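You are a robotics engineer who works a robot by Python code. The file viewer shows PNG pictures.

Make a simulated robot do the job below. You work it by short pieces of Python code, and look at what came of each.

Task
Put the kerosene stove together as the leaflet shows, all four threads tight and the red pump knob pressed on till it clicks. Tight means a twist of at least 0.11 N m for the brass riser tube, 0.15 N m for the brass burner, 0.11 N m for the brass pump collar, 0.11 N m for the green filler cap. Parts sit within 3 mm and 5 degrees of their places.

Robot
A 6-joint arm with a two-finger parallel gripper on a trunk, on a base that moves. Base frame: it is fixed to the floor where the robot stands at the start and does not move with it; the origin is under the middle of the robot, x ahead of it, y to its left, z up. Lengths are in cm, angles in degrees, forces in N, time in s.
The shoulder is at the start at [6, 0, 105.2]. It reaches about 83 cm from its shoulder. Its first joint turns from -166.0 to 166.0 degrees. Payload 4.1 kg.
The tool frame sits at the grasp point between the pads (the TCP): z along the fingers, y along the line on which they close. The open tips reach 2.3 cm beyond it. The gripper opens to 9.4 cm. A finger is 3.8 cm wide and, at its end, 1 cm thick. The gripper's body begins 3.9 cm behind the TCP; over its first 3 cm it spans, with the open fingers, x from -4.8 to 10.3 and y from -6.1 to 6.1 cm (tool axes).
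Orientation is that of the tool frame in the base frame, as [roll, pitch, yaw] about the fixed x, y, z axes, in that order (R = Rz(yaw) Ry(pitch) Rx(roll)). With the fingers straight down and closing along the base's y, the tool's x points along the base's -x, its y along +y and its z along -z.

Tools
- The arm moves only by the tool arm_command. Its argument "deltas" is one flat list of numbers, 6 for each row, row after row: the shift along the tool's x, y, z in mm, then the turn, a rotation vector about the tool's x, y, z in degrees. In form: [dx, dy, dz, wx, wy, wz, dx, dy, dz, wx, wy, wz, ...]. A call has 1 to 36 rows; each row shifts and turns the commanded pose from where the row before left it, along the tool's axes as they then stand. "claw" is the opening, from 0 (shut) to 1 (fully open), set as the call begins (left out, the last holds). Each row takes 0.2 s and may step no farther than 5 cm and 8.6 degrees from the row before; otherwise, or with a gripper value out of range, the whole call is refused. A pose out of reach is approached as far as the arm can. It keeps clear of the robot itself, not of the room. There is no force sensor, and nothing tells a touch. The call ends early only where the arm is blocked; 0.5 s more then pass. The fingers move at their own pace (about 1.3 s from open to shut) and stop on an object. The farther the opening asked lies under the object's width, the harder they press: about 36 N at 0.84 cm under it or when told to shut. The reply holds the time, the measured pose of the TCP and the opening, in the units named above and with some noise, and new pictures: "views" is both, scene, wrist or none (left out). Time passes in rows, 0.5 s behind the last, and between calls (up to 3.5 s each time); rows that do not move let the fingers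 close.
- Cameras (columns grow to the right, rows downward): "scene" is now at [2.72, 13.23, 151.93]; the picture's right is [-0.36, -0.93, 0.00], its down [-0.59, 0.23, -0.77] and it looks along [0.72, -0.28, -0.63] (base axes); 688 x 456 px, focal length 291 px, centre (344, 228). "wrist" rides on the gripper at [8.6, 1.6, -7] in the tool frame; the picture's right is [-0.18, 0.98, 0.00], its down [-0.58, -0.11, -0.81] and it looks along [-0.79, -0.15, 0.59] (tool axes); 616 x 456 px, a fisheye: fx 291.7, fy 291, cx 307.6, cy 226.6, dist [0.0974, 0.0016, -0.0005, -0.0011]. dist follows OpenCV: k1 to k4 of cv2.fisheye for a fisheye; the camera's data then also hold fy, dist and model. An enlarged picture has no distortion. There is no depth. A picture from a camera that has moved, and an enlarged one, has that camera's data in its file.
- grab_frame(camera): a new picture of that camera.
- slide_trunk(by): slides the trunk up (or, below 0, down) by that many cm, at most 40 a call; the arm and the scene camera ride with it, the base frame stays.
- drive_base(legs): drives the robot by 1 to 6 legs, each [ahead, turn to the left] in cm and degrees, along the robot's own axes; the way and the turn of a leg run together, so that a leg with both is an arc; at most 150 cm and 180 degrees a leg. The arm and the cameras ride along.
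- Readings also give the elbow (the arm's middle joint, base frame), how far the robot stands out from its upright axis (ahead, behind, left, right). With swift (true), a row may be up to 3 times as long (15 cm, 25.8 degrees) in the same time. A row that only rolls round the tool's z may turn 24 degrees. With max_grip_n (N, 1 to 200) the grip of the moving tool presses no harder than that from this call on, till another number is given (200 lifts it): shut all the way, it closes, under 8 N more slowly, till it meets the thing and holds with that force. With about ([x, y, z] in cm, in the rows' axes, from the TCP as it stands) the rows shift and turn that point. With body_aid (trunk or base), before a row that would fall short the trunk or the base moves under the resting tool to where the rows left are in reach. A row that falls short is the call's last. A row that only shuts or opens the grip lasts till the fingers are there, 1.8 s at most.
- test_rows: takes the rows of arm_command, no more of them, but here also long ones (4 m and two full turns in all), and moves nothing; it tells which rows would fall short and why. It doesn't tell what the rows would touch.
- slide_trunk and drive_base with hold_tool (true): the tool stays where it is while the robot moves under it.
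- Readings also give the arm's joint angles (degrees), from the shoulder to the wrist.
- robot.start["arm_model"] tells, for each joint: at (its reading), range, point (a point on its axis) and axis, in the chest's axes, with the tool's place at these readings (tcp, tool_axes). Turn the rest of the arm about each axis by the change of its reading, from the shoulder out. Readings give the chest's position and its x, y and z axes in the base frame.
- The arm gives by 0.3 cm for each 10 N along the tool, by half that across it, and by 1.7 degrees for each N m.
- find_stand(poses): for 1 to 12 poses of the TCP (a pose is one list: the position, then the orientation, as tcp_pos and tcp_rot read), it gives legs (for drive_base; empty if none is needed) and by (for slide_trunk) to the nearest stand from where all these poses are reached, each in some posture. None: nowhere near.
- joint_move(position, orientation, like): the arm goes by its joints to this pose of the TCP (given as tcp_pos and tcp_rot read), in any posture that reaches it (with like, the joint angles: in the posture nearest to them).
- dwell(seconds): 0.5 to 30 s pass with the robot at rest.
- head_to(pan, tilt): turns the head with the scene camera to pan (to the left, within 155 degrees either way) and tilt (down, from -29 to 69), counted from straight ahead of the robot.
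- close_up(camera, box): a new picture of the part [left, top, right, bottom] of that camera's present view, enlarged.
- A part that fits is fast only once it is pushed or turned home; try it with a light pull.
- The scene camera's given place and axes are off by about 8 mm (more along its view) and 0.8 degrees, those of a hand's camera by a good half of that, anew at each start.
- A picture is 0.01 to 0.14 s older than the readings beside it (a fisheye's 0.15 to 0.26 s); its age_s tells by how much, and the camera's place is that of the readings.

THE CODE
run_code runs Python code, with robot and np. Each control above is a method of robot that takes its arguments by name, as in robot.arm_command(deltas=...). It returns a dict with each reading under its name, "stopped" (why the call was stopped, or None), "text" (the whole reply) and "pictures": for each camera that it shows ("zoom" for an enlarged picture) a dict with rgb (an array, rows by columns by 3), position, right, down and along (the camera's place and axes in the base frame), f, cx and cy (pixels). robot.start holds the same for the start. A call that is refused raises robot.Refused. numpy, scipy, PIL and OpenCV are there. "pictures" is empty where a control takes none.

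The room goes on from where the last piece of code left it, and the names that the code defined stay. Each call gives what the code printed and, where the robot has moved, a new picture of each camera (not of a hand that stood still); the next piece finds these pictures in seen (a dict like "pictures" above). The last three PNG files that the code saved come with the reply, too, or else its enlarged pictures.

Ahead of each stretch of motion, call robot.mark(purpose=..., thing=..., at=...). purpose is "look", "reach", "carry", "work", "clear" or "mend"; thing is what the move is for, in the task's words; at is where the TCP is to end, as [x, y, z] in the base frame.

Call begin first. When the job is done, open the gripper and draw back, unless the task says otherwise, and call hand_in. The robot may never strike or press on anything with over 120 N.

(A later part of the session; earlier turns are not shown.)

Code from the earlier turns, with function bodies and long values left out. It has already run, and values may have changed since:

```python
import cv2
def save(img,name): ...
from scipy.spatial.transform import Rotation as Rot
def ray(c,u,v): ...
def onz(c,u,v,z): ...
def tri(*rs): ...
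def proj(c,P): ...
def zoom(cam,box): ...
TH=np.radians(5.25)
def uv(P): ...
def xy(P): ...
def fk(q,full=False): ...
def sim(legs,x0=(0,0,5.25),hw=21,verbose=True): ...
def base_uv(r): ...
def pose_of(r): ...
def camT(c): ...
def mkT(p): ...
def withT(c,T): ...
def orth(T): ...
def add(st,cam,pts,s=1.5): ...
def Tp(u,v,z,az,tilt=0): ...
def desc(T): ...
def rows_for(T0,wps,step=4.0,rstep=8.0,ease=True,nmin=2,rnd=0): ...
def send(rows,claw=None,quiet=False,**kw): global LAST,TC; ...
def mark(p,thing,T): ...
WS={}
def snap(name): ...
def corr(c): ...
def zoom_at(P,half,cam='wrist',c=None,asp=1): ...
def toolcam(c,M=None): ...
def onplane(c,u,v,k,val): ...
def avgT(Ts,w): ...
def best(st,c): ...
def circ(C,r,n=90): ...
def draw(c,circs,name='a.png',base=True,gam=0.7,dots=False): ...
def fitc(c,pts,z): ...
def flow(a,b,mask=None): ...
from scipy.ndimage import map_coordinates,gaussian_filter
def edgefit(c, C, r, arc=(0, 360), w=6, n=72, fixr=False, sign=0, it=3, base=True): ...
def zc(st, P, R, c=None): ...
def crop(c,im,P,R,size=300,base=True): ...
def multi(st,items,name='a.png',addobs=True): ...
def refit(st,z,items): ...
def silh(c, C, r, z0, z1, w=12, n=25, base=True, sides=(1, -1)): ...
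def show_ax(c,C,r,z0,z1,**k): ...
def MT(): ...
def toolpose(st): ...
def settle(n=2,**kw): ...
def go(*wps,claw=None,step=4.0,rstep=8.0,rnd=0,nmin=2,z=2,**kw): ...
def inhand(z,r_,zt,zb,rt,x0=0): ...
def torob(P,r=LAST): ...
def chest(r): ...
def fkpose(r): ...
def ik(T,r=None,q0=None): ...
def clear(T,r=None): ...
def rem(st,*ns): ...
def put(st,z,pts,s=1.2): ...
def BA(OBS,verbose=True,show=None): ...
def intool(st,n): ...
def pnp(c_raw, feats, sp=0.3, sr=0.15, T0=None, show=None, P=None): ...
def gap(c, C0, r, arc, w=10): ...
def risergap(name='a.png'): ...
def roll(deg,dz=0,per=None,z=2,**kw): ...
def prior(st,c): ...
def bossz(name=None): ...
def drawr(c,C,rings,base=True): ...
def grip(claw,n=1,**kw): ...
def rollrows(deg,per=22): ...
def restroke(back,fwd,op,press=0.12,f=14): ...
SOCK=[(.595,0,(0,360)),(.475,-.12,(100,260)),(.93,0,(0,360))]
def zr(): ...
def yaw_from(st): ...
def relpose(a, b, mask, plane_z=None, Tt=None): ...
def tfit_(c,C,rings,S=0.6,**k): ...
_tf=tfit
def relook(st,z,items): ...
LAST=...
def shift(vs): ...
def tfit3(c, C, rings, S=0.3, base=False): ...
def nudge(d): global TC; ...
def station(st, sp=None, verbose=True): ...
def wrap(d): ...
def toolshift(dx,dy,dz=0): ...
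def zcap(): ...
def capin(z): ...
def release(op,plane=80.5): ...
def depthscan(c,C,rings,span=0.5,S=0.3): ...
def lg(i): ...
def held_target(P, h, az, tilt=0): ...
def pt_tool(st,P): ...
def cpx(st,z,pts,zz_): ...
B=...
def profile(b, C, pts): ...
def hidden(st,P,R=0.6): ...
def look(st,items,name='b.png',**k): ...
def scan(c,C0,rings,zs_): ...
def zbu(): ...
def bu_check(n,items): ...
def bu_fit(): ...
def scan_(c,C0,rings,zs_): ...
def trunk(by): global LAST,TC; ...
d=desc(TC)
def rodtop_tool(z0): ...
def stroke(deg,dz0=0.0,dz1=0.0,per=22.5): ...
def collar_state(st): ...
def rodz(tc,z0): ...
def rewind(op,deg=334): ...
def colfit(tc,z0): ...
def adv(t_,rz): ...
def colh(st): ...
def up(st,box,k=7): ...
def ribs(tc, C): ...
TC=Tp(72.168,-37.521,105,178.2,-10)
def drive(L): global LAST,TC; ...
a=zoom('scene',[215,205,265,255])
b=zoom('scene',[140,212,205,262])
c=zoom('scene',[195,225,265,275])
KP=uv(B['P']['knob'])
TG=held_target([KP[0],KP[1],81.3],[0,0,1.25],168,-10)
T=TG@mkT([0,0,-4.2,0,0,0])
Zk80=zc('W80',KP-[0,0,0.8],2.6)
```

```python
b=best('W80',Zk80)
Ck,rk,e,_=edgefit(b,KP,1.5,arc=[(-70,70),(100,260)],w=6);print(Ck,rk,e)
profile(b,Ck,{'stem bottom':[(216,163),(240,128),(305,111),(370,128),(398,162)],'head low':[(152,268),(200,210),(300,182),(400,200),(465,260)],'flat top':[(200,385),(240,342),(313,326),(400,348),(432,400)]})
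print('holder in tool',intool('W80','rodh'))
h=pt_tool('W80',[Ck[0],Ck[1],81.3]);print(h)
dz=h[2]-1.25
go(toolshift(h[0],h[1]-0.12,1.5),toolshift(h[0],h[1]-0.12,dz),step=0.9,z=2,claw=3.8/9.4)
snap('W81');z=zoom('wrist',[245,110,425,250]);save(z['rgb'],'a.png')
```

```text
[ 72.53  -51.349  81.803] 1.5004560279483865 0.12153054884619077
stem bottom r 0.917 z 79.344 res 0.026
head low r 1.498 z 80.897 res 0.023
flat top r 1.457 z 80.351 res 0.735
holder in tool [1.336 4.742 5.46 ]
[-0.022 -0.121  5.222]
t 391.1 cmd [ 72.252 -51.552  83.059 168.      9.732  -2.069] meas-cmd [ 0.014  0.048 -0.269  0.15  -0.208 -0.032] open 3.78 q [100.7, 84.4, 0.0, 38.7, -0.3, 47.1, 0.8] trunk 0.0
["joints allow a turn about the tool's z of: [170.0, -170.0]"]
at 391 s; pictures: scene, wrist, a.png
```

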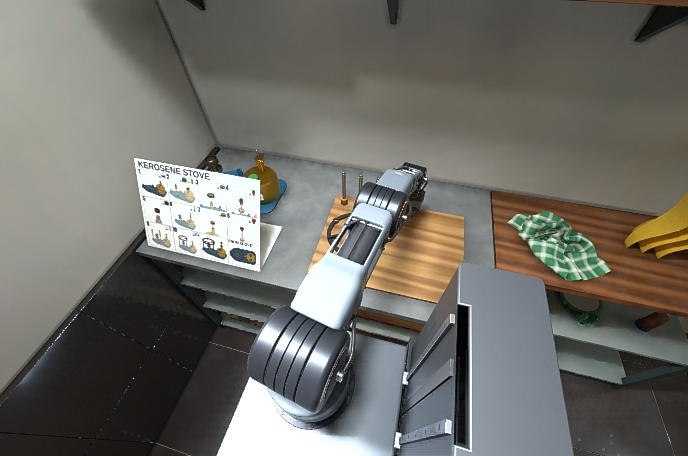

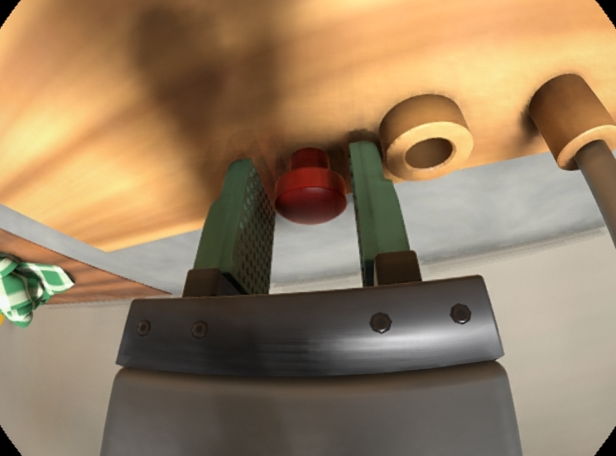

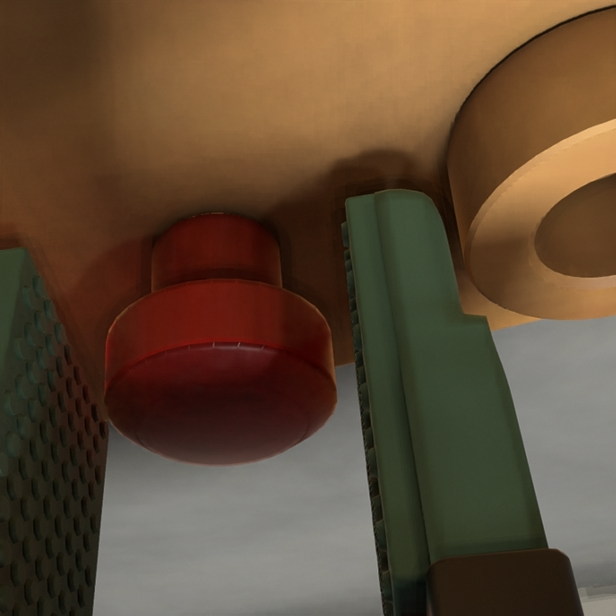

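```python
KN=[(1.5,0,[(-70,70),(100,130),(230,260)]),(1.498,-0.906,(-65,65)),(0.917,-2.459,(-55,55))]
b=best('W81',z);Ck2,sc,px=_tf(b,Ck,KN,0.4);h=pt_tool('W81',Ck2);print(Ck2,sc,h)
send(np.array([[0,h[1]*10*0.8,0,0,0,0],[0,0,0,0,0,0]]),claw=0,max_grip_n=40)
def fit6(tc,T0,rings,free=(0,1,2,3,4),sig=(2.0,1.0),pri=None):
    # rings (r,dz,arcs) in the object frame T0 (z down along the object); maximises edge response
    from scipy.optimize import minimize
    img=np.sqrt(tc['rgb'].astype(float)+8);pc=np.linalg.inv(T0)@np.r_[tc['position'],1];a0=np.arctan2(pc[1],pc[0]);E=[];Tn=[]
    for r,dz,arc in rings:
        for x,y in ([arc] if np.ndim(arc)==1 else arc):
            a=a0+np.radians(np.linspace(x,y,max(5,int((y-x)/4))));E.append(np.c_[r*np.cos(a),r*np.sin(a),0*a+dz]);Tn.append(np.c_[-np.sin(a),np.cos(a),0*a])
    E=np.vstack(E);Tn=np.vstack(Tn);x=np.zeros(6);sc_=np.array([.05,.05,.05,.7,.7,1])
    for s_ in (5.0,)+tuple(sig):
        gx=np.stack([gaussian_filter(img[...,k],s_,order=(0,1)) for k in range(3)],-1);gy=np.stack([gaussian_filter(img[...,k],s_,order=(1,0)) for k in range(3)],-1)
        def f(y):
            xx=x.copy();xx[list(free)]+=y*sc_[list(free)];T=T0@mkT(xx);P=E@T[:3,:3].T+T[:3,3];Q=proj(tc,P);t=proj(tc,P+.01*Tn@T[:3,:3].T)-Q;n=np.c_[t[:,1],-t[:,0]];n/=np.linalg.norm(n,axis=1)[:,None]
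            s=sum((map_coordinates(gx[...,k],[Q[:,1],Q[:,0]],order=1)*n[:,0]+map_coordinates(gy[...,k],[Q[:,1],Q[:,0]],order=1)*n[:,1])**2 for k in range(3))
            return -(s**.25).mean()
        o=minimize(f,np.zeros(len(free)),method='Nelder-Mead',options=dict(initial_simplex=np.vstack([np.zeros(len(free)),np.eye(len(free))*s_/4]),xatol=.01,fatol=1e-5));x[list(free)]+=o.x*sc_[list(free)]
    T=T0@mkT(x);return T,-o.fun,x
def drawT(tc,T,rings):
    im=np.ascontiguousarray((255*(tc['rgb']/255.)**.7).astype('uint8'))
    for r,dz,_ in rings:
        for q in proj(tc,circ([0,0,dz],r,72)@T[:3,:3].T+T[:3,3])[:-1]: cv2.circle(im,(int(round(q[0]*16)),int(round(q[1]*16))),12,(0,255,255),-1,cv2.LINE_AA,4)
    return im
KNT=[(1.5,0,[(-70,70),(100,130),(230,260)]),(1.498,0.906,(-65,65)),(0.917,2.459,(-55,55))]
snap('W82');z=zoom('wrist',[255,130,365,240]);tc=toolcam(z)
T0=mkT([h[0],0,h[2],0,10,0]);print((T0[:3,:3]@[0,0,1]),np.linalg.inv(TC[:3,:3])@[0,0,-1])
HK,sc,x=fit6(tc,T0,KNT,free=(0,1,2));print(x,sc,HK[:3,3]);HK2,sc,x=fit6(tc,HK,KNT);print(x,sc)
save(np.hstack([drawT(tc,HK,KNT),drawT(tc,HK2,KNT)]),'a.png')
```

```text
[ 72.889 -51.511  81.803] 0.6963639845101997 [-0.42   0.089  1.14 ]
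t 392.3 cmd [ 72.267 -51.482  83.059 168.      9.732  -2.069] meas-cmd [-0.15   0.065 -0.379  0.15   0.335  0.161] open 2.83 q [100.7, 83.9, 0.0, 39.7, 0.0, 46.1, 0.7] trunk 0.0
["joints allow a turn about the tool's z of: [170.0, -170.0]"]
[0.174 0.    0.985] [ 0.174 -0.     0.985]
[ 0.305 -0.036 -0.184  0.     0.     0.   ] 0.8494890595553855 [-0.152 -0.036  0.906]
[ 0.044  0.018 -0.027 -0.007  0.355  0.   ] 0.8717930801804842
at 392 s; pictures: scene, wrist, a.png
```

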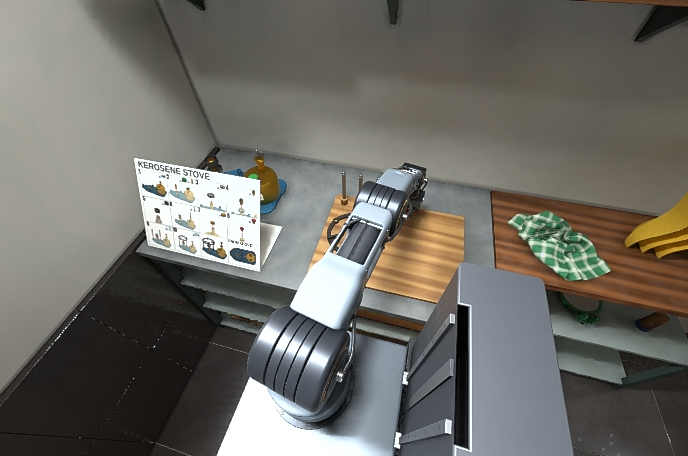

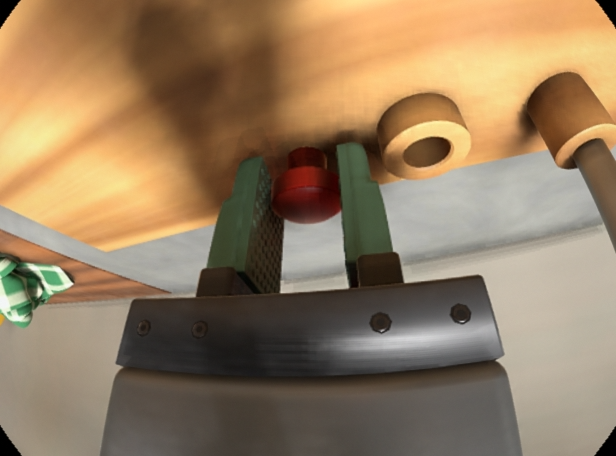

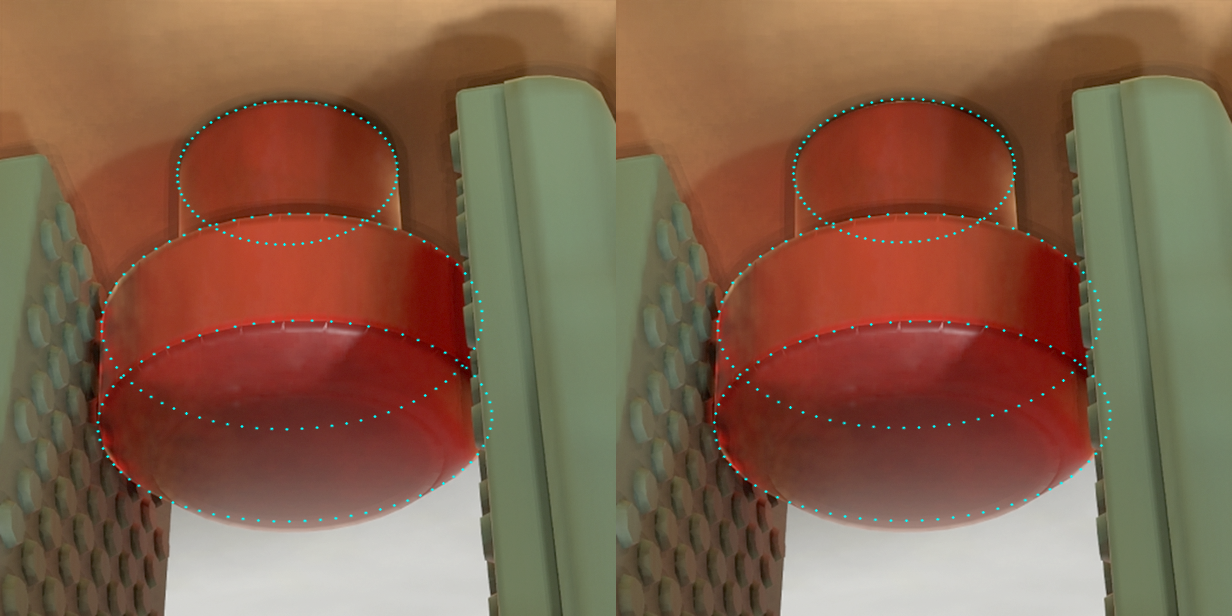

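```python
HK=HK2
hb=(HK@[0,0,2.459,1])[:3];print('knob bottom in tool',hb)
RT=uv(B['P']['rodtop'])
TH=held_target(RT+[0,0,3.0],hb,191,-10.3);print(desc(TH))
mark('carry','red pump knob',held_target(RT,hb,191,-10.3))
d=desc(TC);dh=desc(TH)
go(Tp(d[0],d[1],87,168,-10),Tp(71.9,-50,98.5,170,-10),Tp(71.8,-41,104,179,-10.2),Tp(dh[0]-0.4,dh[1]-29.5,105.3,191,-10.3),step=4.5,rnd=2,z=0)
r=shift(-10)
```

```text
knob bottom in tool [ 0.328 -0.018  3.291]
Traceback (most recent call last):
  File "code159", line 4, in <module>
    TH=held_target(RT+[0,0,3.0],hb,191,-10.3);print(desc(TH))
                                                    ~~~~^^^^
  File "code20", line 6, in desc
    p=uv(T[:3,3]);az=np.degrees(np.arctan2(T[1,0],T[0,0]))+5.25;zz=uv(T[:3,2])
  File "code7", line 6, in uv
    P=np.array(P,float);return np.array([P[0]*np.cos(TH)-P[1]*np.sin(TH),P[0]*np.sin(TH)+P[1]*np.cos(TH)]+list(P[2:]))
                               ~~~~~~~~^^^^^^^^^^^^^^^^^^^^^^^^^^^^^^^^^^^^^^^^^^^^^^^^^^^^^^^^^^^^^^^^^^^^^^^^^^^^^^^
ValueError: setting an array element with a sequence. The requested array has an inhomogeneous shape after 1 dimensions. The detected shape was (3,) + inhomogeneous part.
at 392 s; pictures: none, as the robot has not moved
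```

```python
TH=np.radians(5.25);print(uv(B['P']['pump']),desc(TC))
assert np.allclose(uv(B['P']['pump']),[72.927,3.134,93.953],atol=.02)
Th=held_target(RT+[0,0,3.0],hb,191,-10.3);print(desc(Th))
mark('carry','red pump knob',held_target(RT,hb,191,-10.3))
d=desc(TC);dh=desc(Th)
go(Tp(d[0],d[1],87,168,-10),Tp(71.9,-50,98.5,170,-10),Tp(71.8,-41,104,179,-10.2),Tp(dh[0]-0.4,dh[1]-29.5,105.3,191,-10.3),step=4.5,rnd=2,z=0)
r=shift(-10)
```

```text
[72.927  3.134 93.953] [ 72.267 -51.482  83.059 168.      9.732  -2.069]
[  72.671    3.12   104.416 -169.      10.056    1.955]
t 395.0 cmd [  72.271  -26.38   105.3   -169.      10.056    1.955] meas-cmd [ 0.011  0.275 -0.54  -0.05   0.002 -0.009] open 2.83 q [78.2, 58.5, 0.0, 49.6, 0.0, 61.7, 0.3] trunk 0.0
["joints allow a turn about the tool's z of: [170.0, -170.0]"]
legs [[np.float64(1.0), np.float64(-0.5)], [27.8, 0]] from 8.59 -44.8 89.52 to u 9.08
None base [  9.568 -15.71 ] [  9.359 -15.73 ] 88.55 88.21
TC [  73.346    1.375  105.3   -170.309   10.098    1.725] meas-TC [ 0.033  0.035 -0.63  -0.041 -0.016  0.091] [78.3, 58.4, 0.0, 49.7, 0.0, 61.7, 0.2]
chest z [0.0001, -0.0003, 1.0]
at 398 s; pictures: scene, wrist
```

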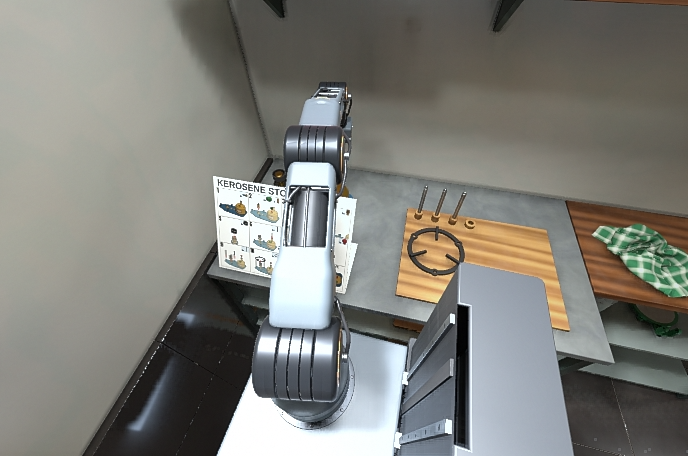

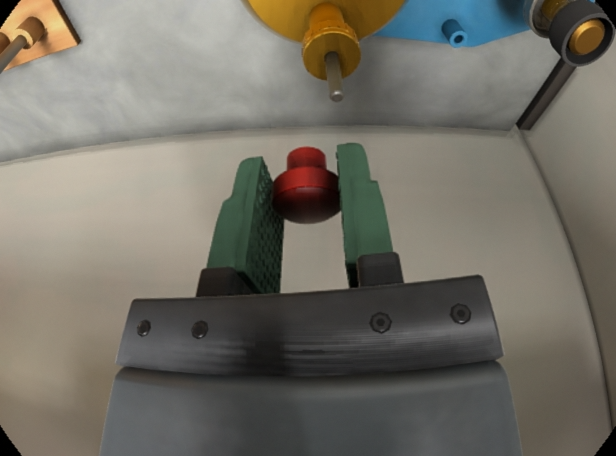

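```python
T=held_target(RT+[0,0,1.85],hb,190,-10.3)
go(T,step=1.4,z=3)
snap('W83')
B['P']['ctop']=xy([72.927,3.134,94.42])
COLW=[(1.648,0,[(-65,65),(115,160),(200,245)]),(.47,0,(-120,120))]
o=look('W83',[('sF',SOCK),('ctop',COLW)],'a.png',addobs=True);station('W83')
z=zoom('wrist',[245,70,375,240]);tc=toolcam(z)
HK3,sc,x=fit6(tc,HK,KNT);print(x,sc)
print('rod top',intool('W83','rodtop'),'knob bottom',(HK3@[0,0,2.459,1])[:3])
rt=intool('W83','rodtop');TR=mkT([*rt,0,10.3,0]);RODT=[(0.40,0.17,[(-100,100)]),(0.25,0,(0,360)),(1.648,3.70,[(-65,65),(115,160),(200,245)]),(.47,3.70,(-120,120))]
TR2,sc,x=fit6(tc,TR,RODT,free=(0,1,2));print(x,sc,TR2[:3,3])
print('rod top in knob frame',(np.linalg.inv(HK3)@TR2)[:3,3]-[0,0,2.459])
im=drawT(tc,HK3,KNT);im2=drawT(tc,TR2,RODT);save(np.hstack([im,im2]),'b.png')
```

```text
t 399.1 cmd [  72.67     3.124  103.266 -170.      10.089    1.779] meas-cmd [ 0.111  0.089 -0.616  0.15  -0.119  0.107] open 2.83 q [76.6, 59.4, 0.0, 51.4, -0.2, 59.0, 1.5] trunk 0.0
["joints allow a turn about the tool's z of: [170.0, -170.0]"]
sF [77.608 17.621 82.251] moved [0.007 0.143] score 0.72
ctop [72.947  3.189 94.42 ] moved [0.02  0.055] score 0.87
W83 tool-cmd [ 0.169  0.031 -0.472  0.087 -0.094  0.002] res {'sF': [-0.9, -0.2], 'ctop': [0.5, -0.1]}
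[-0.066 -0.021  0.044  0.105 -0.591  0.   ] 1.1262031888432649
rod top [ 0.736 -0.02   4.617] knob bottom [ 0.246 -0.043  3.351]
[ 0.07  -0.026 -0.096  0.     0.     0.   ] 0.7692014158256013 [ 0.788 -0.045  4.509]
rod top in knob frame [ 0.337 -0.     1.234]
at 399 s; pictures: scene, wrist, a.png, b.png
```

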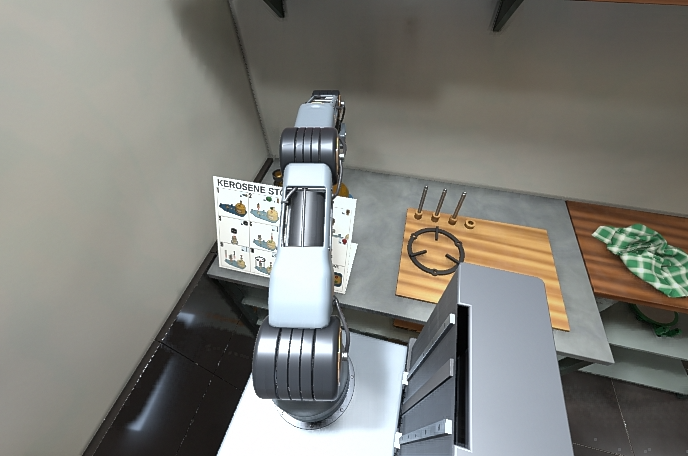

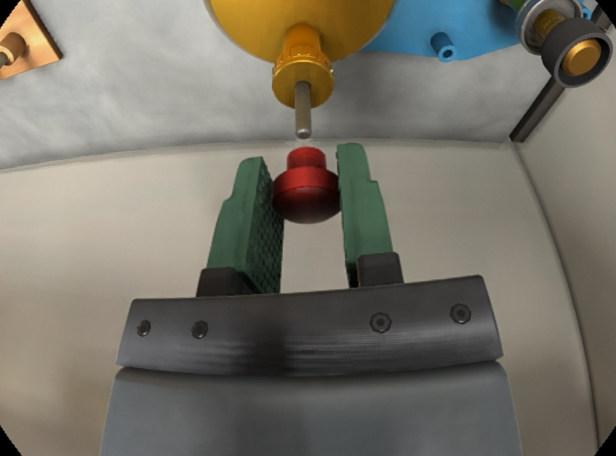

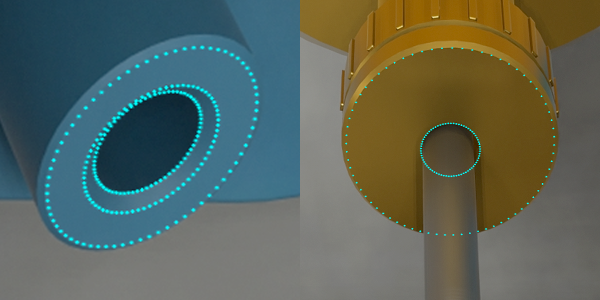

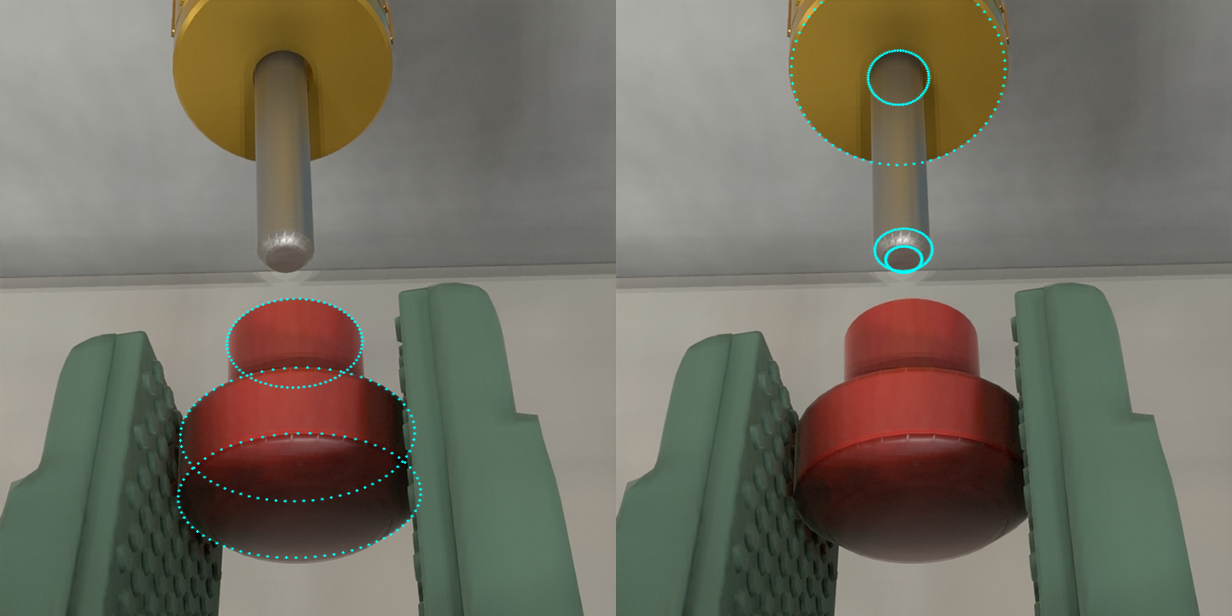

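```python
def objcam(c,T): return withT(c,np.linalg.inv(T)@camT(c))
def halfang(c,T,r,z0,z1,w=10):
    oc=objcam(c,T);a=silh(oc,[0,0,0],r,z0,z1,w=w,base=False);p=oc['position'];D=np.linalg.norm(p[:2]);b0=np.arctan2(-p[1],-p[0])
    return D*np.sin((a[0]-a[1])/2),D*np.sin((a[0]+a[1])/2-b0),D
# calibration on the board (W80)
b=best('W80',Zk80);Tk=np.eye(4);Tk[:3,:3]=Rot.from_euler('x',180,degrees=True).as_matrix();Tk[:3,3]=xy(Ck)
print('W80 stem',halfang(b,Tk,0.917,1.95,2.35),'head',halfang(b,Tk,1.5,0.15,0.8))
zk=zoom('wrist',[262,135,352,225]);tk=toolcam(zk)
print('hand stem',halfang(tk,HK3,0.917,1.95,2.35))
HK4,sc,x=fit6(tk,HK3,KNT);print(x,sc,(HK4@[0,0,2.459,1])[:3],halfang(tk,HK4,0.917,1.95,2.35))
zr=zoom('wrist',[258,55,348,145]);tr=toolcam(zr)
for T_ in (TR,TR2):
    oc=objcam(tr,T_);print('collar',edgefit(oc,[0,0,3.70],1.648,arc=[(-75,160),(200,285)],w=4,base=False)[:3],'rod',halfang(tr,T_,0.40,0.4,2.0))
save(np.hstack([drawT(tk,HK4,KNT),drawT(tr,TR,RODT)]),'b.png')
o=look('W82',[('rodh',[(1.76,0,(-100,100))])],None)
bb=best('W82',WS['W82']['cam'])
print('W82 tool z by readings',pt_tool('W82',[Ck[0],Ck[1],81.803]),'W81',pt_tool('W81',[Ck[0],Ck[1],81.803]),HK4[:3,3])
```

```text
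W80 stem (np.float64(0.9556309063089503), np.float64(0.05285141996982431), np.float64(11.064330549383309)) head (np.float64(1.5022022657128893), np.float64(0.006654109267000507), np.float64(11.064330549383309))
hand stem (np.float64(0.9044180134370935), np.float64(-0.012630006608974785), np.float64(10.45341157990017))
[ 0.023  0.015 -0.025  0.064 -0.037  0.   ] 1.1154469802322995 [ 0.263 -0.03   3.322] (np.float64(0.9019419185103734), np.float64(-0.0033657367941781952), np.float64(10.42339680333758))
collar (array([-0.003, -0.029,  3.7  ]), np.float64(1.6539366363258743), 0.0843540996947555) rod (np.float64(0.39896703425005225), np.float64(0.061026177055793544), np.float64(10.279184338951868))
collar (array([-0.002,  0.009,  3.7  ]), np.float64(1.642357509861807), 0.08182649440522219) rod (np.float64(0.3969162403653386), np.float64(0.023621378650351535), np.float64(10.215035867791665))
rodh [ 71.674 -47.027  80.83 ] moved [-0.585 -0.704] score 0.00
W82 tool z by readings [-0.101  0.119  1.024] W81 [-0.041  0.173  1.074] [-0.153 -0.023  0.899]
at 399 s; pictures: b.png
```

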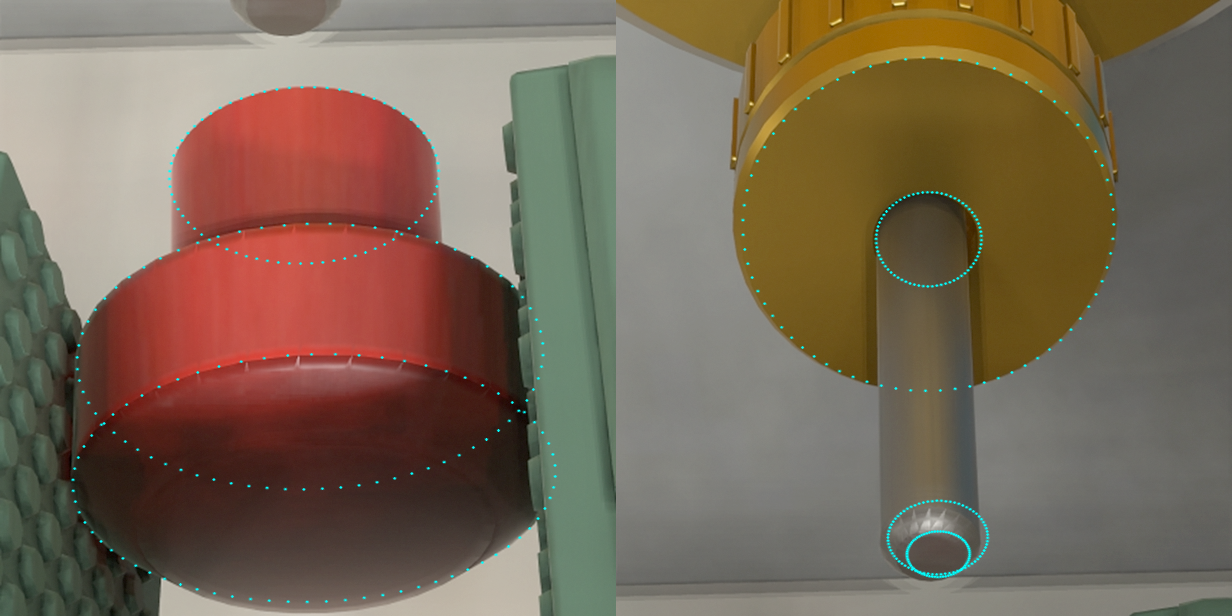

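```python
rem('W82','rodh');HK=HK4
def vshift(d,T=None):
    T=(TC if T is None else T).copy();T[:3,3]+=xy(d);return T
lat=uv(TC[:3,:3]@HK[:3,:3]@[0.26,-0.04,0]);print(lat)
go(vshift([lat[0],lat[1],-0.6]),vshift([lat[0],lat[1],-1.8]),step=0.4,z=2)
def knobstate(st,zc_):
    snap(st);WS[st]['contact']=True;z=zoom('wrist',[250,75,370,225]);tc=toolcam(z)
    H,sc,x=fit6(tc,HK,KNT);T0=H@mkT([0,0,zc_,0,0,0]);Tc,s2,x2=fit6(tc,T0,[(1.648,0,[(-65,65),(65,130),(230,295)]),(.47,0,(-100,100))],free=(0,1,2))
    print(st,'knob in hand moved',x.round(2),round(sc,2),'collar top below knob rim',(np.linalg.inv(H)@Tc)[:3,3],round(s2,2));return z,drawT(tc,Tc,[(1.648,0,0),(.47,0,0)])
z84,im=knobstate('W84',2.459+1.3-1.8+3.7);save(np.hstack([z84['rgb'],im]),'b.png')
```

```text
[-0.249 -0.085 -0.002]
t 401.0 cmd [  72.421    3.04   101.466 -170.      10.089    1.779] meas-cmd [ 0.018  0.182 -0.596  0.15  -0.119  0.107] open 2.83 q [76.6, 59.7, 0.0, 54.1, -0.2, 56.0, 1.6] trunk 0.0
["joints allow a turn about the tool's z of: [170.0, -170.0]"]
W84 knob in hand moved [-0.   -0.    0.    0.04  0.01  0.  ] 1.0 collar top below knob rim [-0.146 -0.017  5.699] 0.93
at 401 s; pictures: scene, wrist, b.png
```

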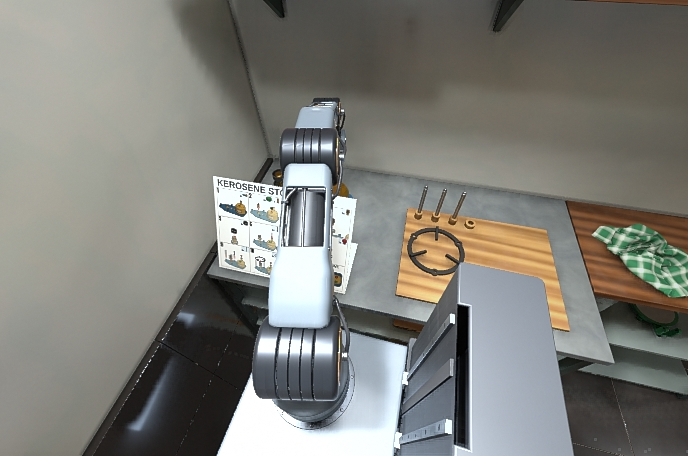

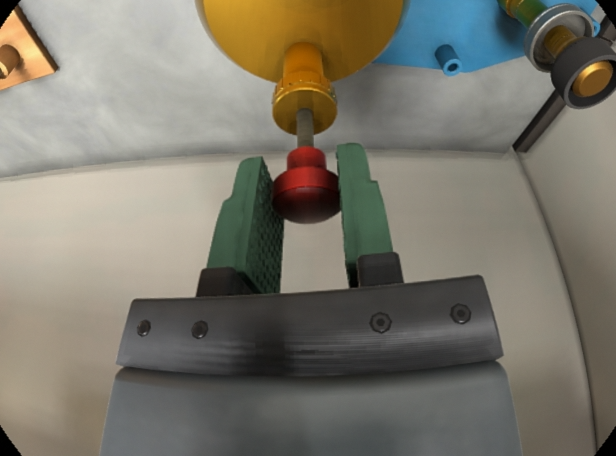

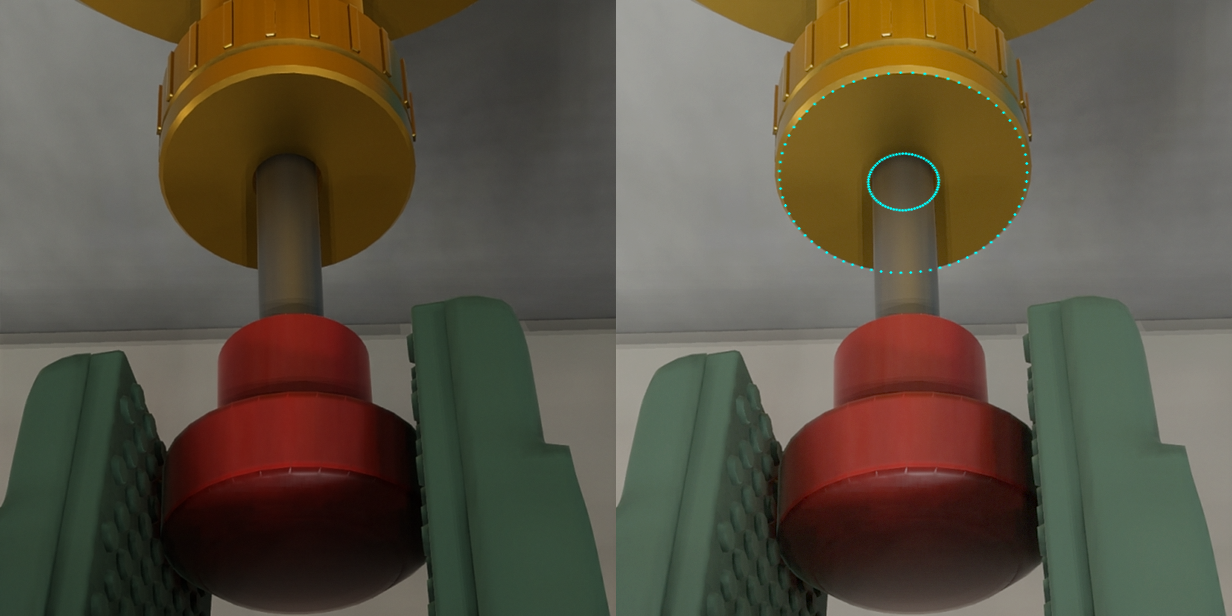

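```python
mark('work','red pump knob',vshift([0,0,-1.6]))
def kgap(st):
    snap(st);WS[st]['contact']=True;z=zoom('wrist',[255,85,365,225]);tc=toolcam(z)
    H,sc,x=fit6(tc,HK,KNT);res=[]
    for zc_ in np.arange(4.0,5.9,0.15):
        C,s,_=_tf(objcam(tc,H),[-0.08,0,zc_],[(1.648,0,[(-65,65),(65,110),(250,295)]),(1.69,0.06,(-60,60)),(.47,0,(-90,90))],0.12,base=False);res.append((s,C))
    s,C=max(res,key=lambda x:x[0]);o=objcam(tc,H)['position'];C0=o+(C-o)*(-0.08-o[0])/(C[0]-o[0])
    print(st,'cmd z %.2f'%TC[2,3],'meas z',LAST['tcp_pos'][2],'knob in hand',x.round(2),'collar top below rim',C0.round(3),round(s,2),'depth %.2f'%(2.459+3.70-C0[2]));return z
kgap('W84')
go(vshift([0,0,-0.9]),step=0.3,z=2)
z85=kgap('W85');save(z85['rgb'],'b.png')
```

```text
W84 cmd z 101.47 meas z 100.87 knob in hand [-0.01 -0.01  0.02  0.05  0.01  0.  ] collar top below rim [-0.08  -0.006  5.629] 0.87 depth 0.53
t 402.5 cmd [  72.421    3.04   100.566 -170.      10.089    1.779] meas-cmd [-0.006 -0.001 -0.346  0.15   0.25   0.275] open 2.83 q [76.6, 60.0, 0.0, 54.8, -0.3, 54.6, 1.5] trunk 0.0
["joints allow a turn about the tool's z of: [170.0, -170.0]"]
W85 cmd z 100.57 meas z 100.22 knob in hand [-0.01 -0.01  0.02  0.05 -0.12  0.  ] collar top below rim [-0.08   0.023  5.065] 0.86 depth 1.09
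at 403 s; pictures: scene, wrist, b.png
```

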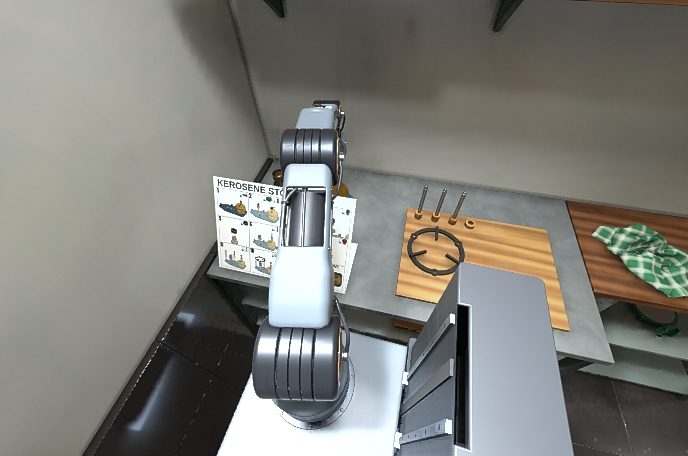

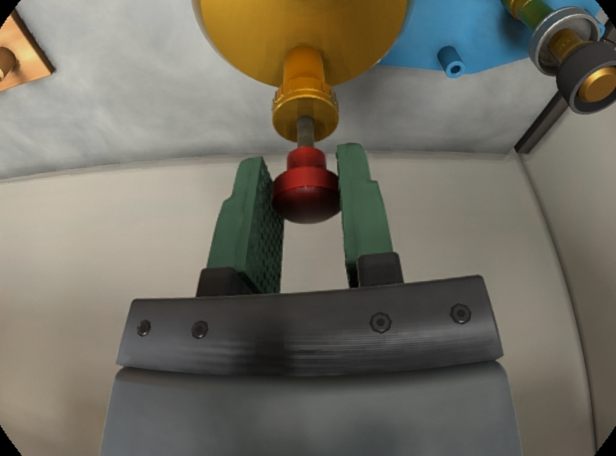

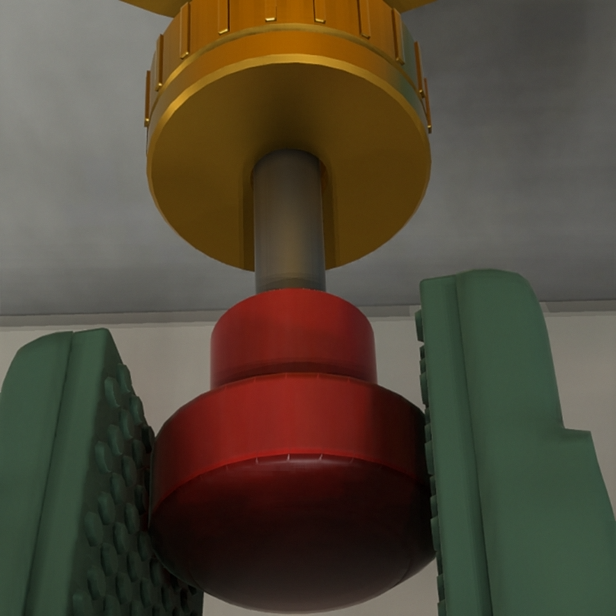

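```python
go(vshift([0,0,-0.6]),step=0.2,z=2)
z86=kgap('W86');save(np.hstack([z85['rgb'],z86['rgb']]),'b.png')
```

```text
t 404.1 cmd [  72.421    3.04    99.966 -170.      10.089    1.779] meas-cmd [-0.029  0.037  0.244  0.15   0.593  0.032] open 2.83 q [76.5, 60.1, 0.0, 54.6, -0.4, 54.5, 1.7] trunk 0.0
["joints allow a turn about the tool's z of: [170.0, -170.0]"]
W86 cmd z 99.97 meas z 100.21 knob in hand [-0.01 -0.01  0.02  0.05 -0.14  0.  ] collar top below rim [-0.08  -0.013  5.045] 0.85 depth 1.11
at 404 s; pictures: scene, wrist, b.png
```

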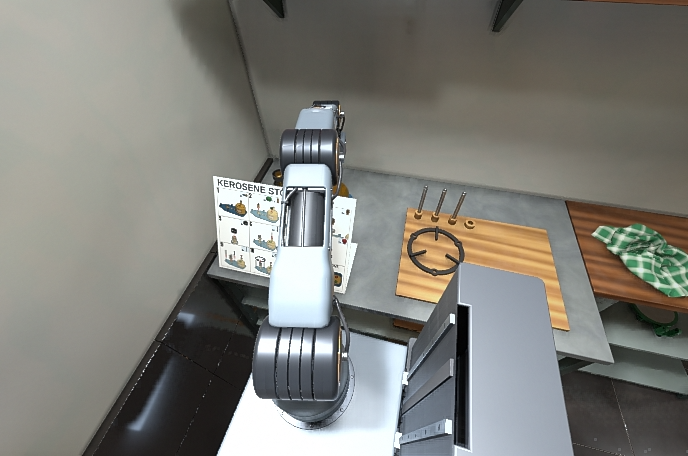

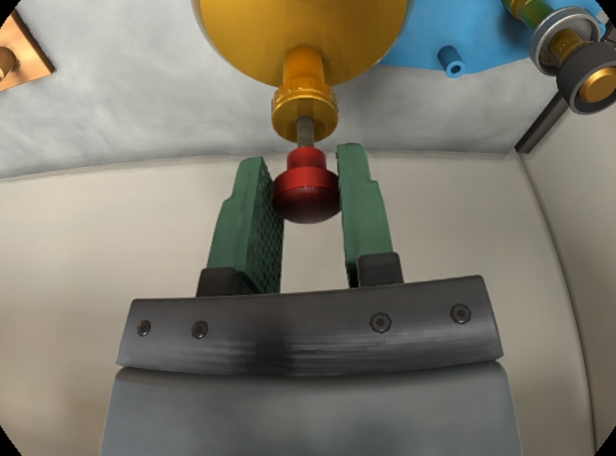

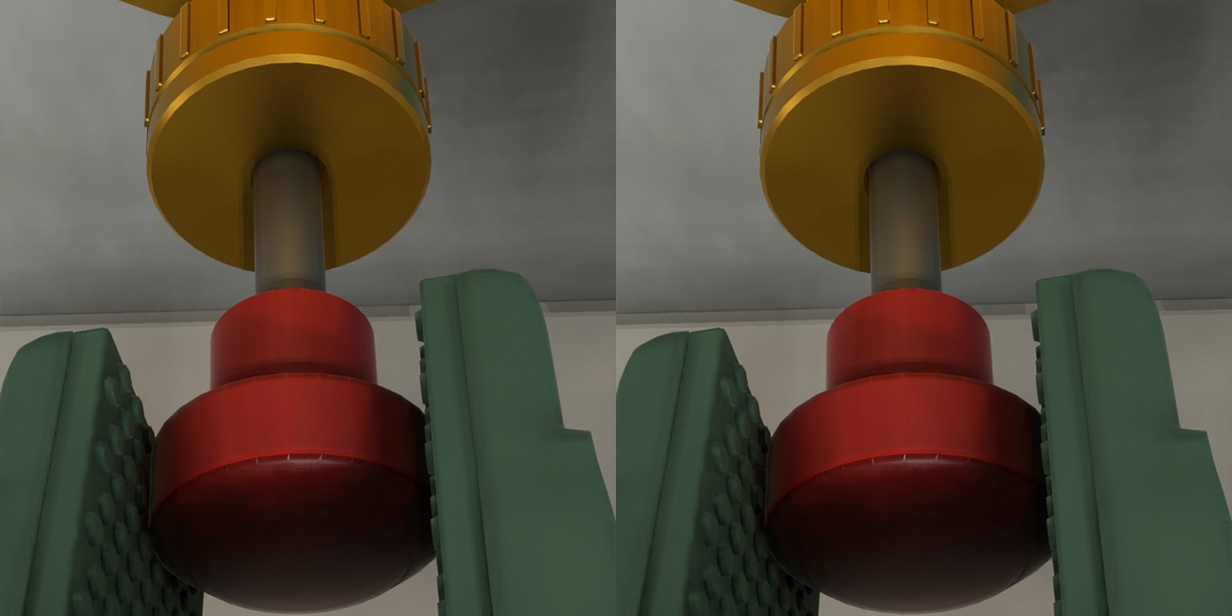

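```python
go(vshift([0,0,-0.5]),step=0.25,z=2)
z87=kgap('W87');save(np.hstack([z86['rgb'],z87['rgb']]),'b.png')
# leaflet, finished panel, enlarged from the earlier scene close-up
im=cv2.resize(c['rgb'][135:255,215:315],None,fx=7,fy=7,interpolation=cv2.INTER_CUBIC);im2=cv2.resize(a['rgb'][320:440,125:225],None,fx=7,fy=7,interpolation=cv2.INTER_CUBIC);save(np.hstack([im,im2]),'c.png')
```

```text
t 405.4 cmd [  72.421    3.04    99.466 -170.      10.089    1.779] meas-cmd [-0.037  0.016  0.734  0.25   0.555  0.247] open 2.83 q [76.6, 60.2, 0.0, 54.5, -0.3, 54.4, 1.6] trunk 0.0
["joints allow a turn about the tool's z of: [170.0, -170.0]"]
W87 cmd z 99.47 meas z 100.2 knob in hand [-0.01 -0.01  0.01  0.06 -0.14  0.  ] collar top below rim [-0.08   0.003  5.042] 0.85 depth 1.12
at 405 s; pictures: scene, wrist, b.png, c.png
```

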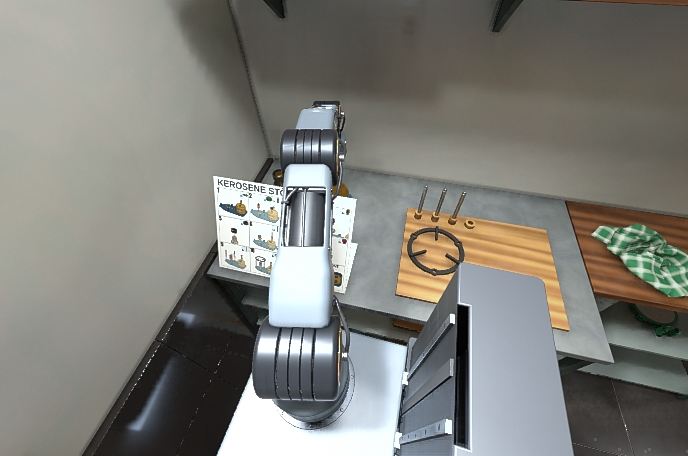

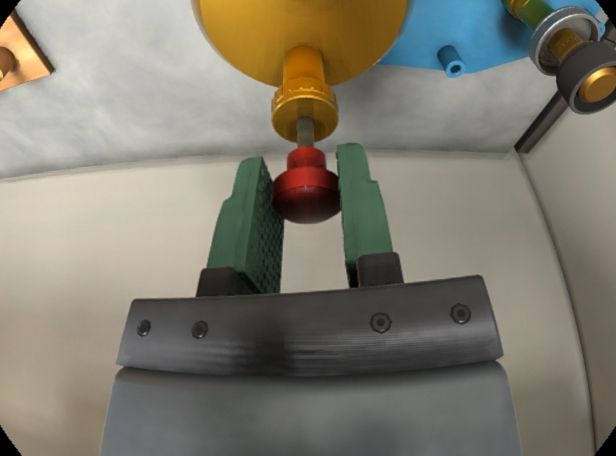

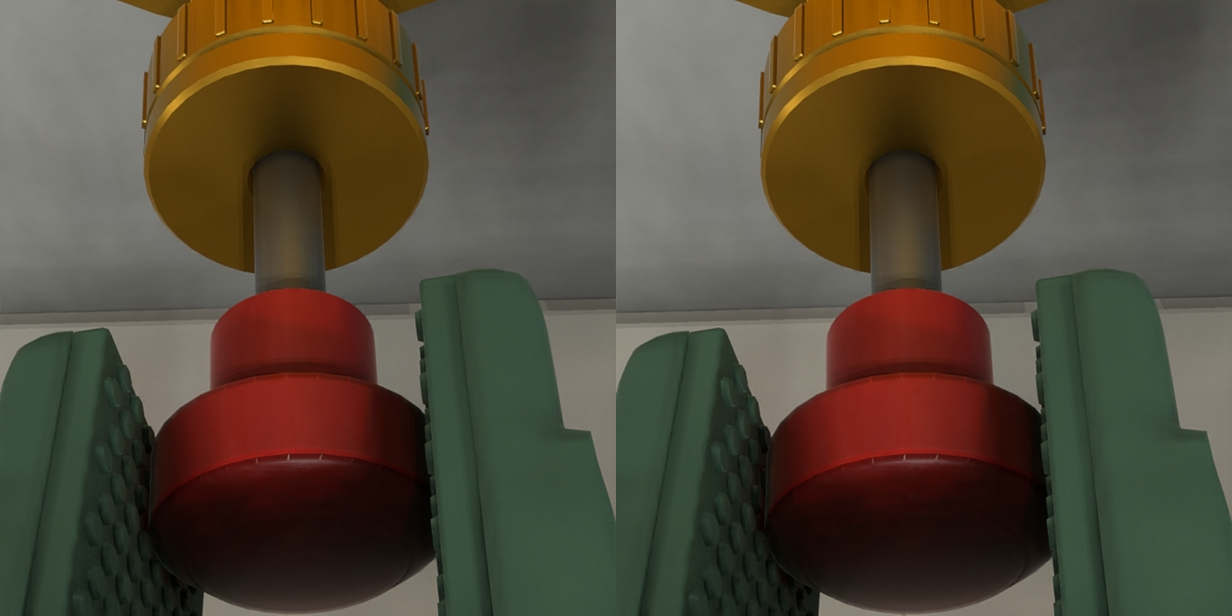

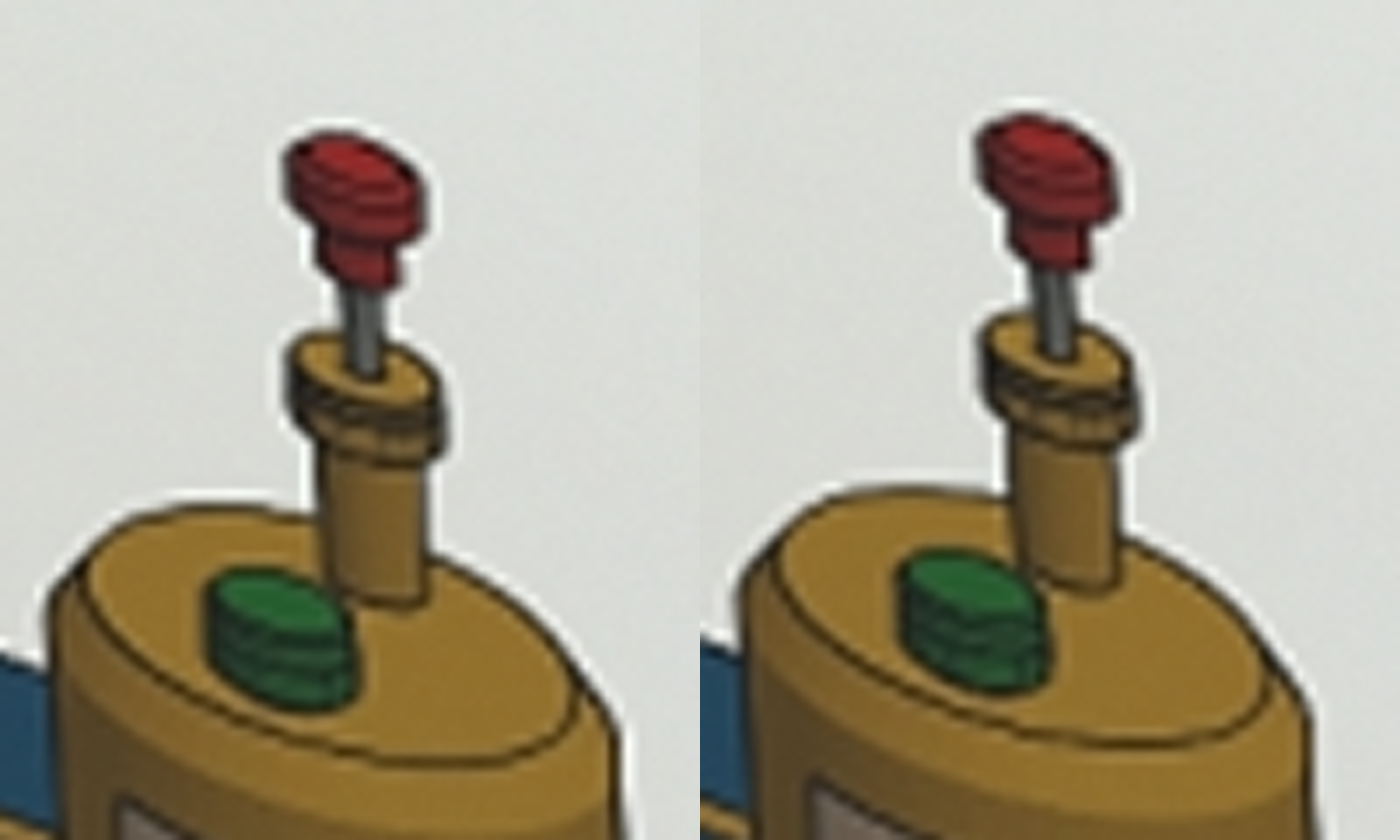

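```python
TK0=vshift([0,0,1.43])   # commanded pose at which the rod just stands on the floor
go(vshift([0,0,1.9],TK0),step=0.9,z=2)
snap('W88');z88=zoom('wrist',[245,55,375,225]);save(z88['rgb'],'b.png')
```

```text
t 407.1 cmd [  72.421    3.04   102.796 -170.      10.089    1.779] meas-cmd [ 0.001  0.04  -0.626  0.15  -0.022  0.125] open 2.83 q [76.7, 58.5, 0.0, 54.1, -0.1, 57.0, 1.4] trunk 0.0
["joints allow a turn about the tool's z of: [170.0, -170.0]"]
at 407 s; pictures: scene, wrist, b.png
```

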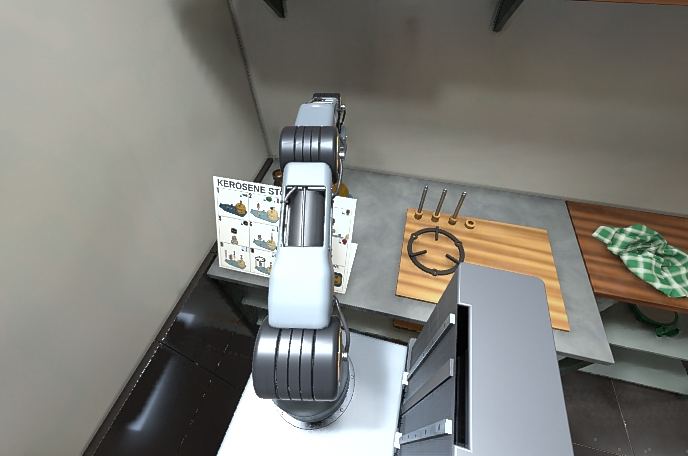

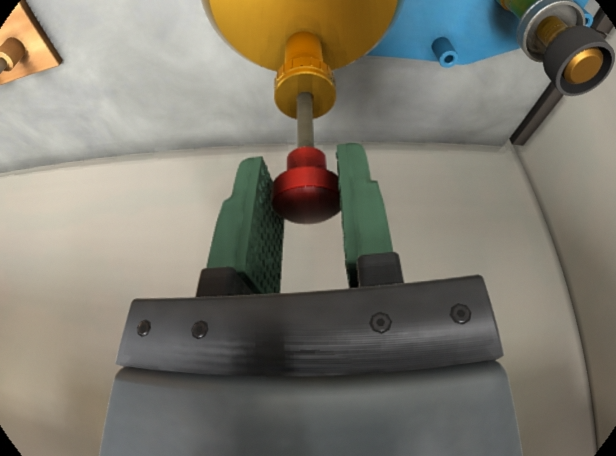

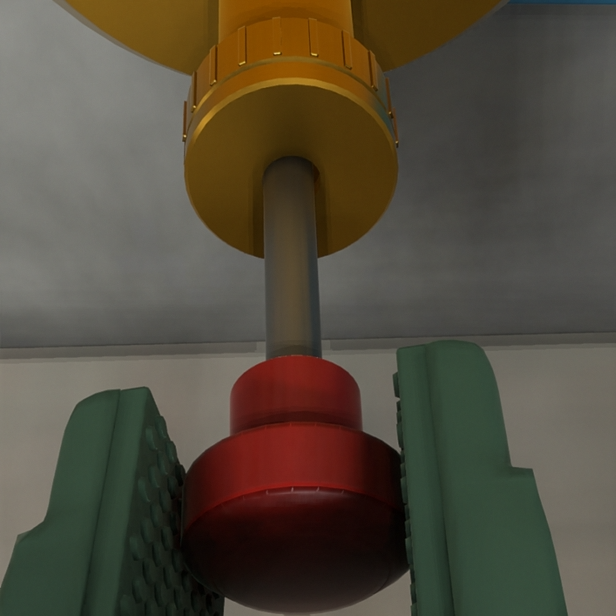

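```python
go(vshift([0,0,0.5],TK0),vshift([0,0,-0.15],TK0),step=0.8,z=2)
z89=kgap('W89')
s=robot.grab_frame(camera='scene')['pictures']['scene'];b=withT(s,orth(camT(s))@mkT(B['dS']))
print('cam',uv(b['position']))
for p in ((420,179),(500,192),(570,202)): print('table back edge',uv(onz(b,*p,78.6)))
def onu(b,px,py,u):
    o,d=ray(b,px,py);o,d=uv(o),uv(d);return o+d*(u-o[0])/d[0]
z=zoom('scene',[440,0,688,165]);save(z['rgb'],'a.png');save(cv2.resize(s['rgb'],None,fx=1.5,fy=1.5),'b.png')
for p in ((283,17),(495,30),(540,1),(680,2)): print(p,[onu(b,*p,u).round(1) for u in (70,80,90,95)])
```

```text
t 408.6 cmd [  72.421    3.04   100.746 -170.      10.089    1.779] meas-cmd [ 0.096 -0.012 -0.446  0.15   0.092  0.044] open 2.83 q [76.7, 60.0, 0.0, 54.7, -0.2, 54.8, 1.5] trunk 0.0
["joints allow a turn about the tool's z of: [170.0, -170.0]"]
W89 cmd z 100.75 meas z 100.3 knob in hand [-0.01 -0.01  0.02  0.06 -0.44  0.  ] collar top below rim [-0.08   0.035  5.072] 0.84 depth 1.09
cam [  0.18  -19.084 160.821]
table back edge [ 93.579 -27.798  78.6  ]
table back edge [ 92.645 -58.747  78.6  ]
table back edge [ 92.649 -83.824  78.6  ]
(283, 17) [array([ 70. ,  11.2, 139.3]), array([ 80. ,  15.5, 136.2]), array([ 90. ,  19.9, 133.2]), array([ 95. ,  22. , 131.6])]
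(495, 30) [array([ 70. , -32.5, 139.4]), array([ 80. , -34.4, 136.3]), array([ 90. , -36.3, 133.2]), array([ 95. , -37.3, 131.7])]
(540, 1) [array([ 70. , -38.3, 144.2]), array([ 80. , -41. , 141.8]), array([ 90. , -43.8, 139.4]), array([ 95. , -45.1, 138.2])]
(680, 2) [array([ 70. , -59.3, 144.9]), array([ 80. , -65.1, 142.6]), array([ 90. , -70.9, 140.4]), array([ 95. , -73.8, 139.2])]
at 409 s; pictures: scene, wrist, a.png, b.png
```

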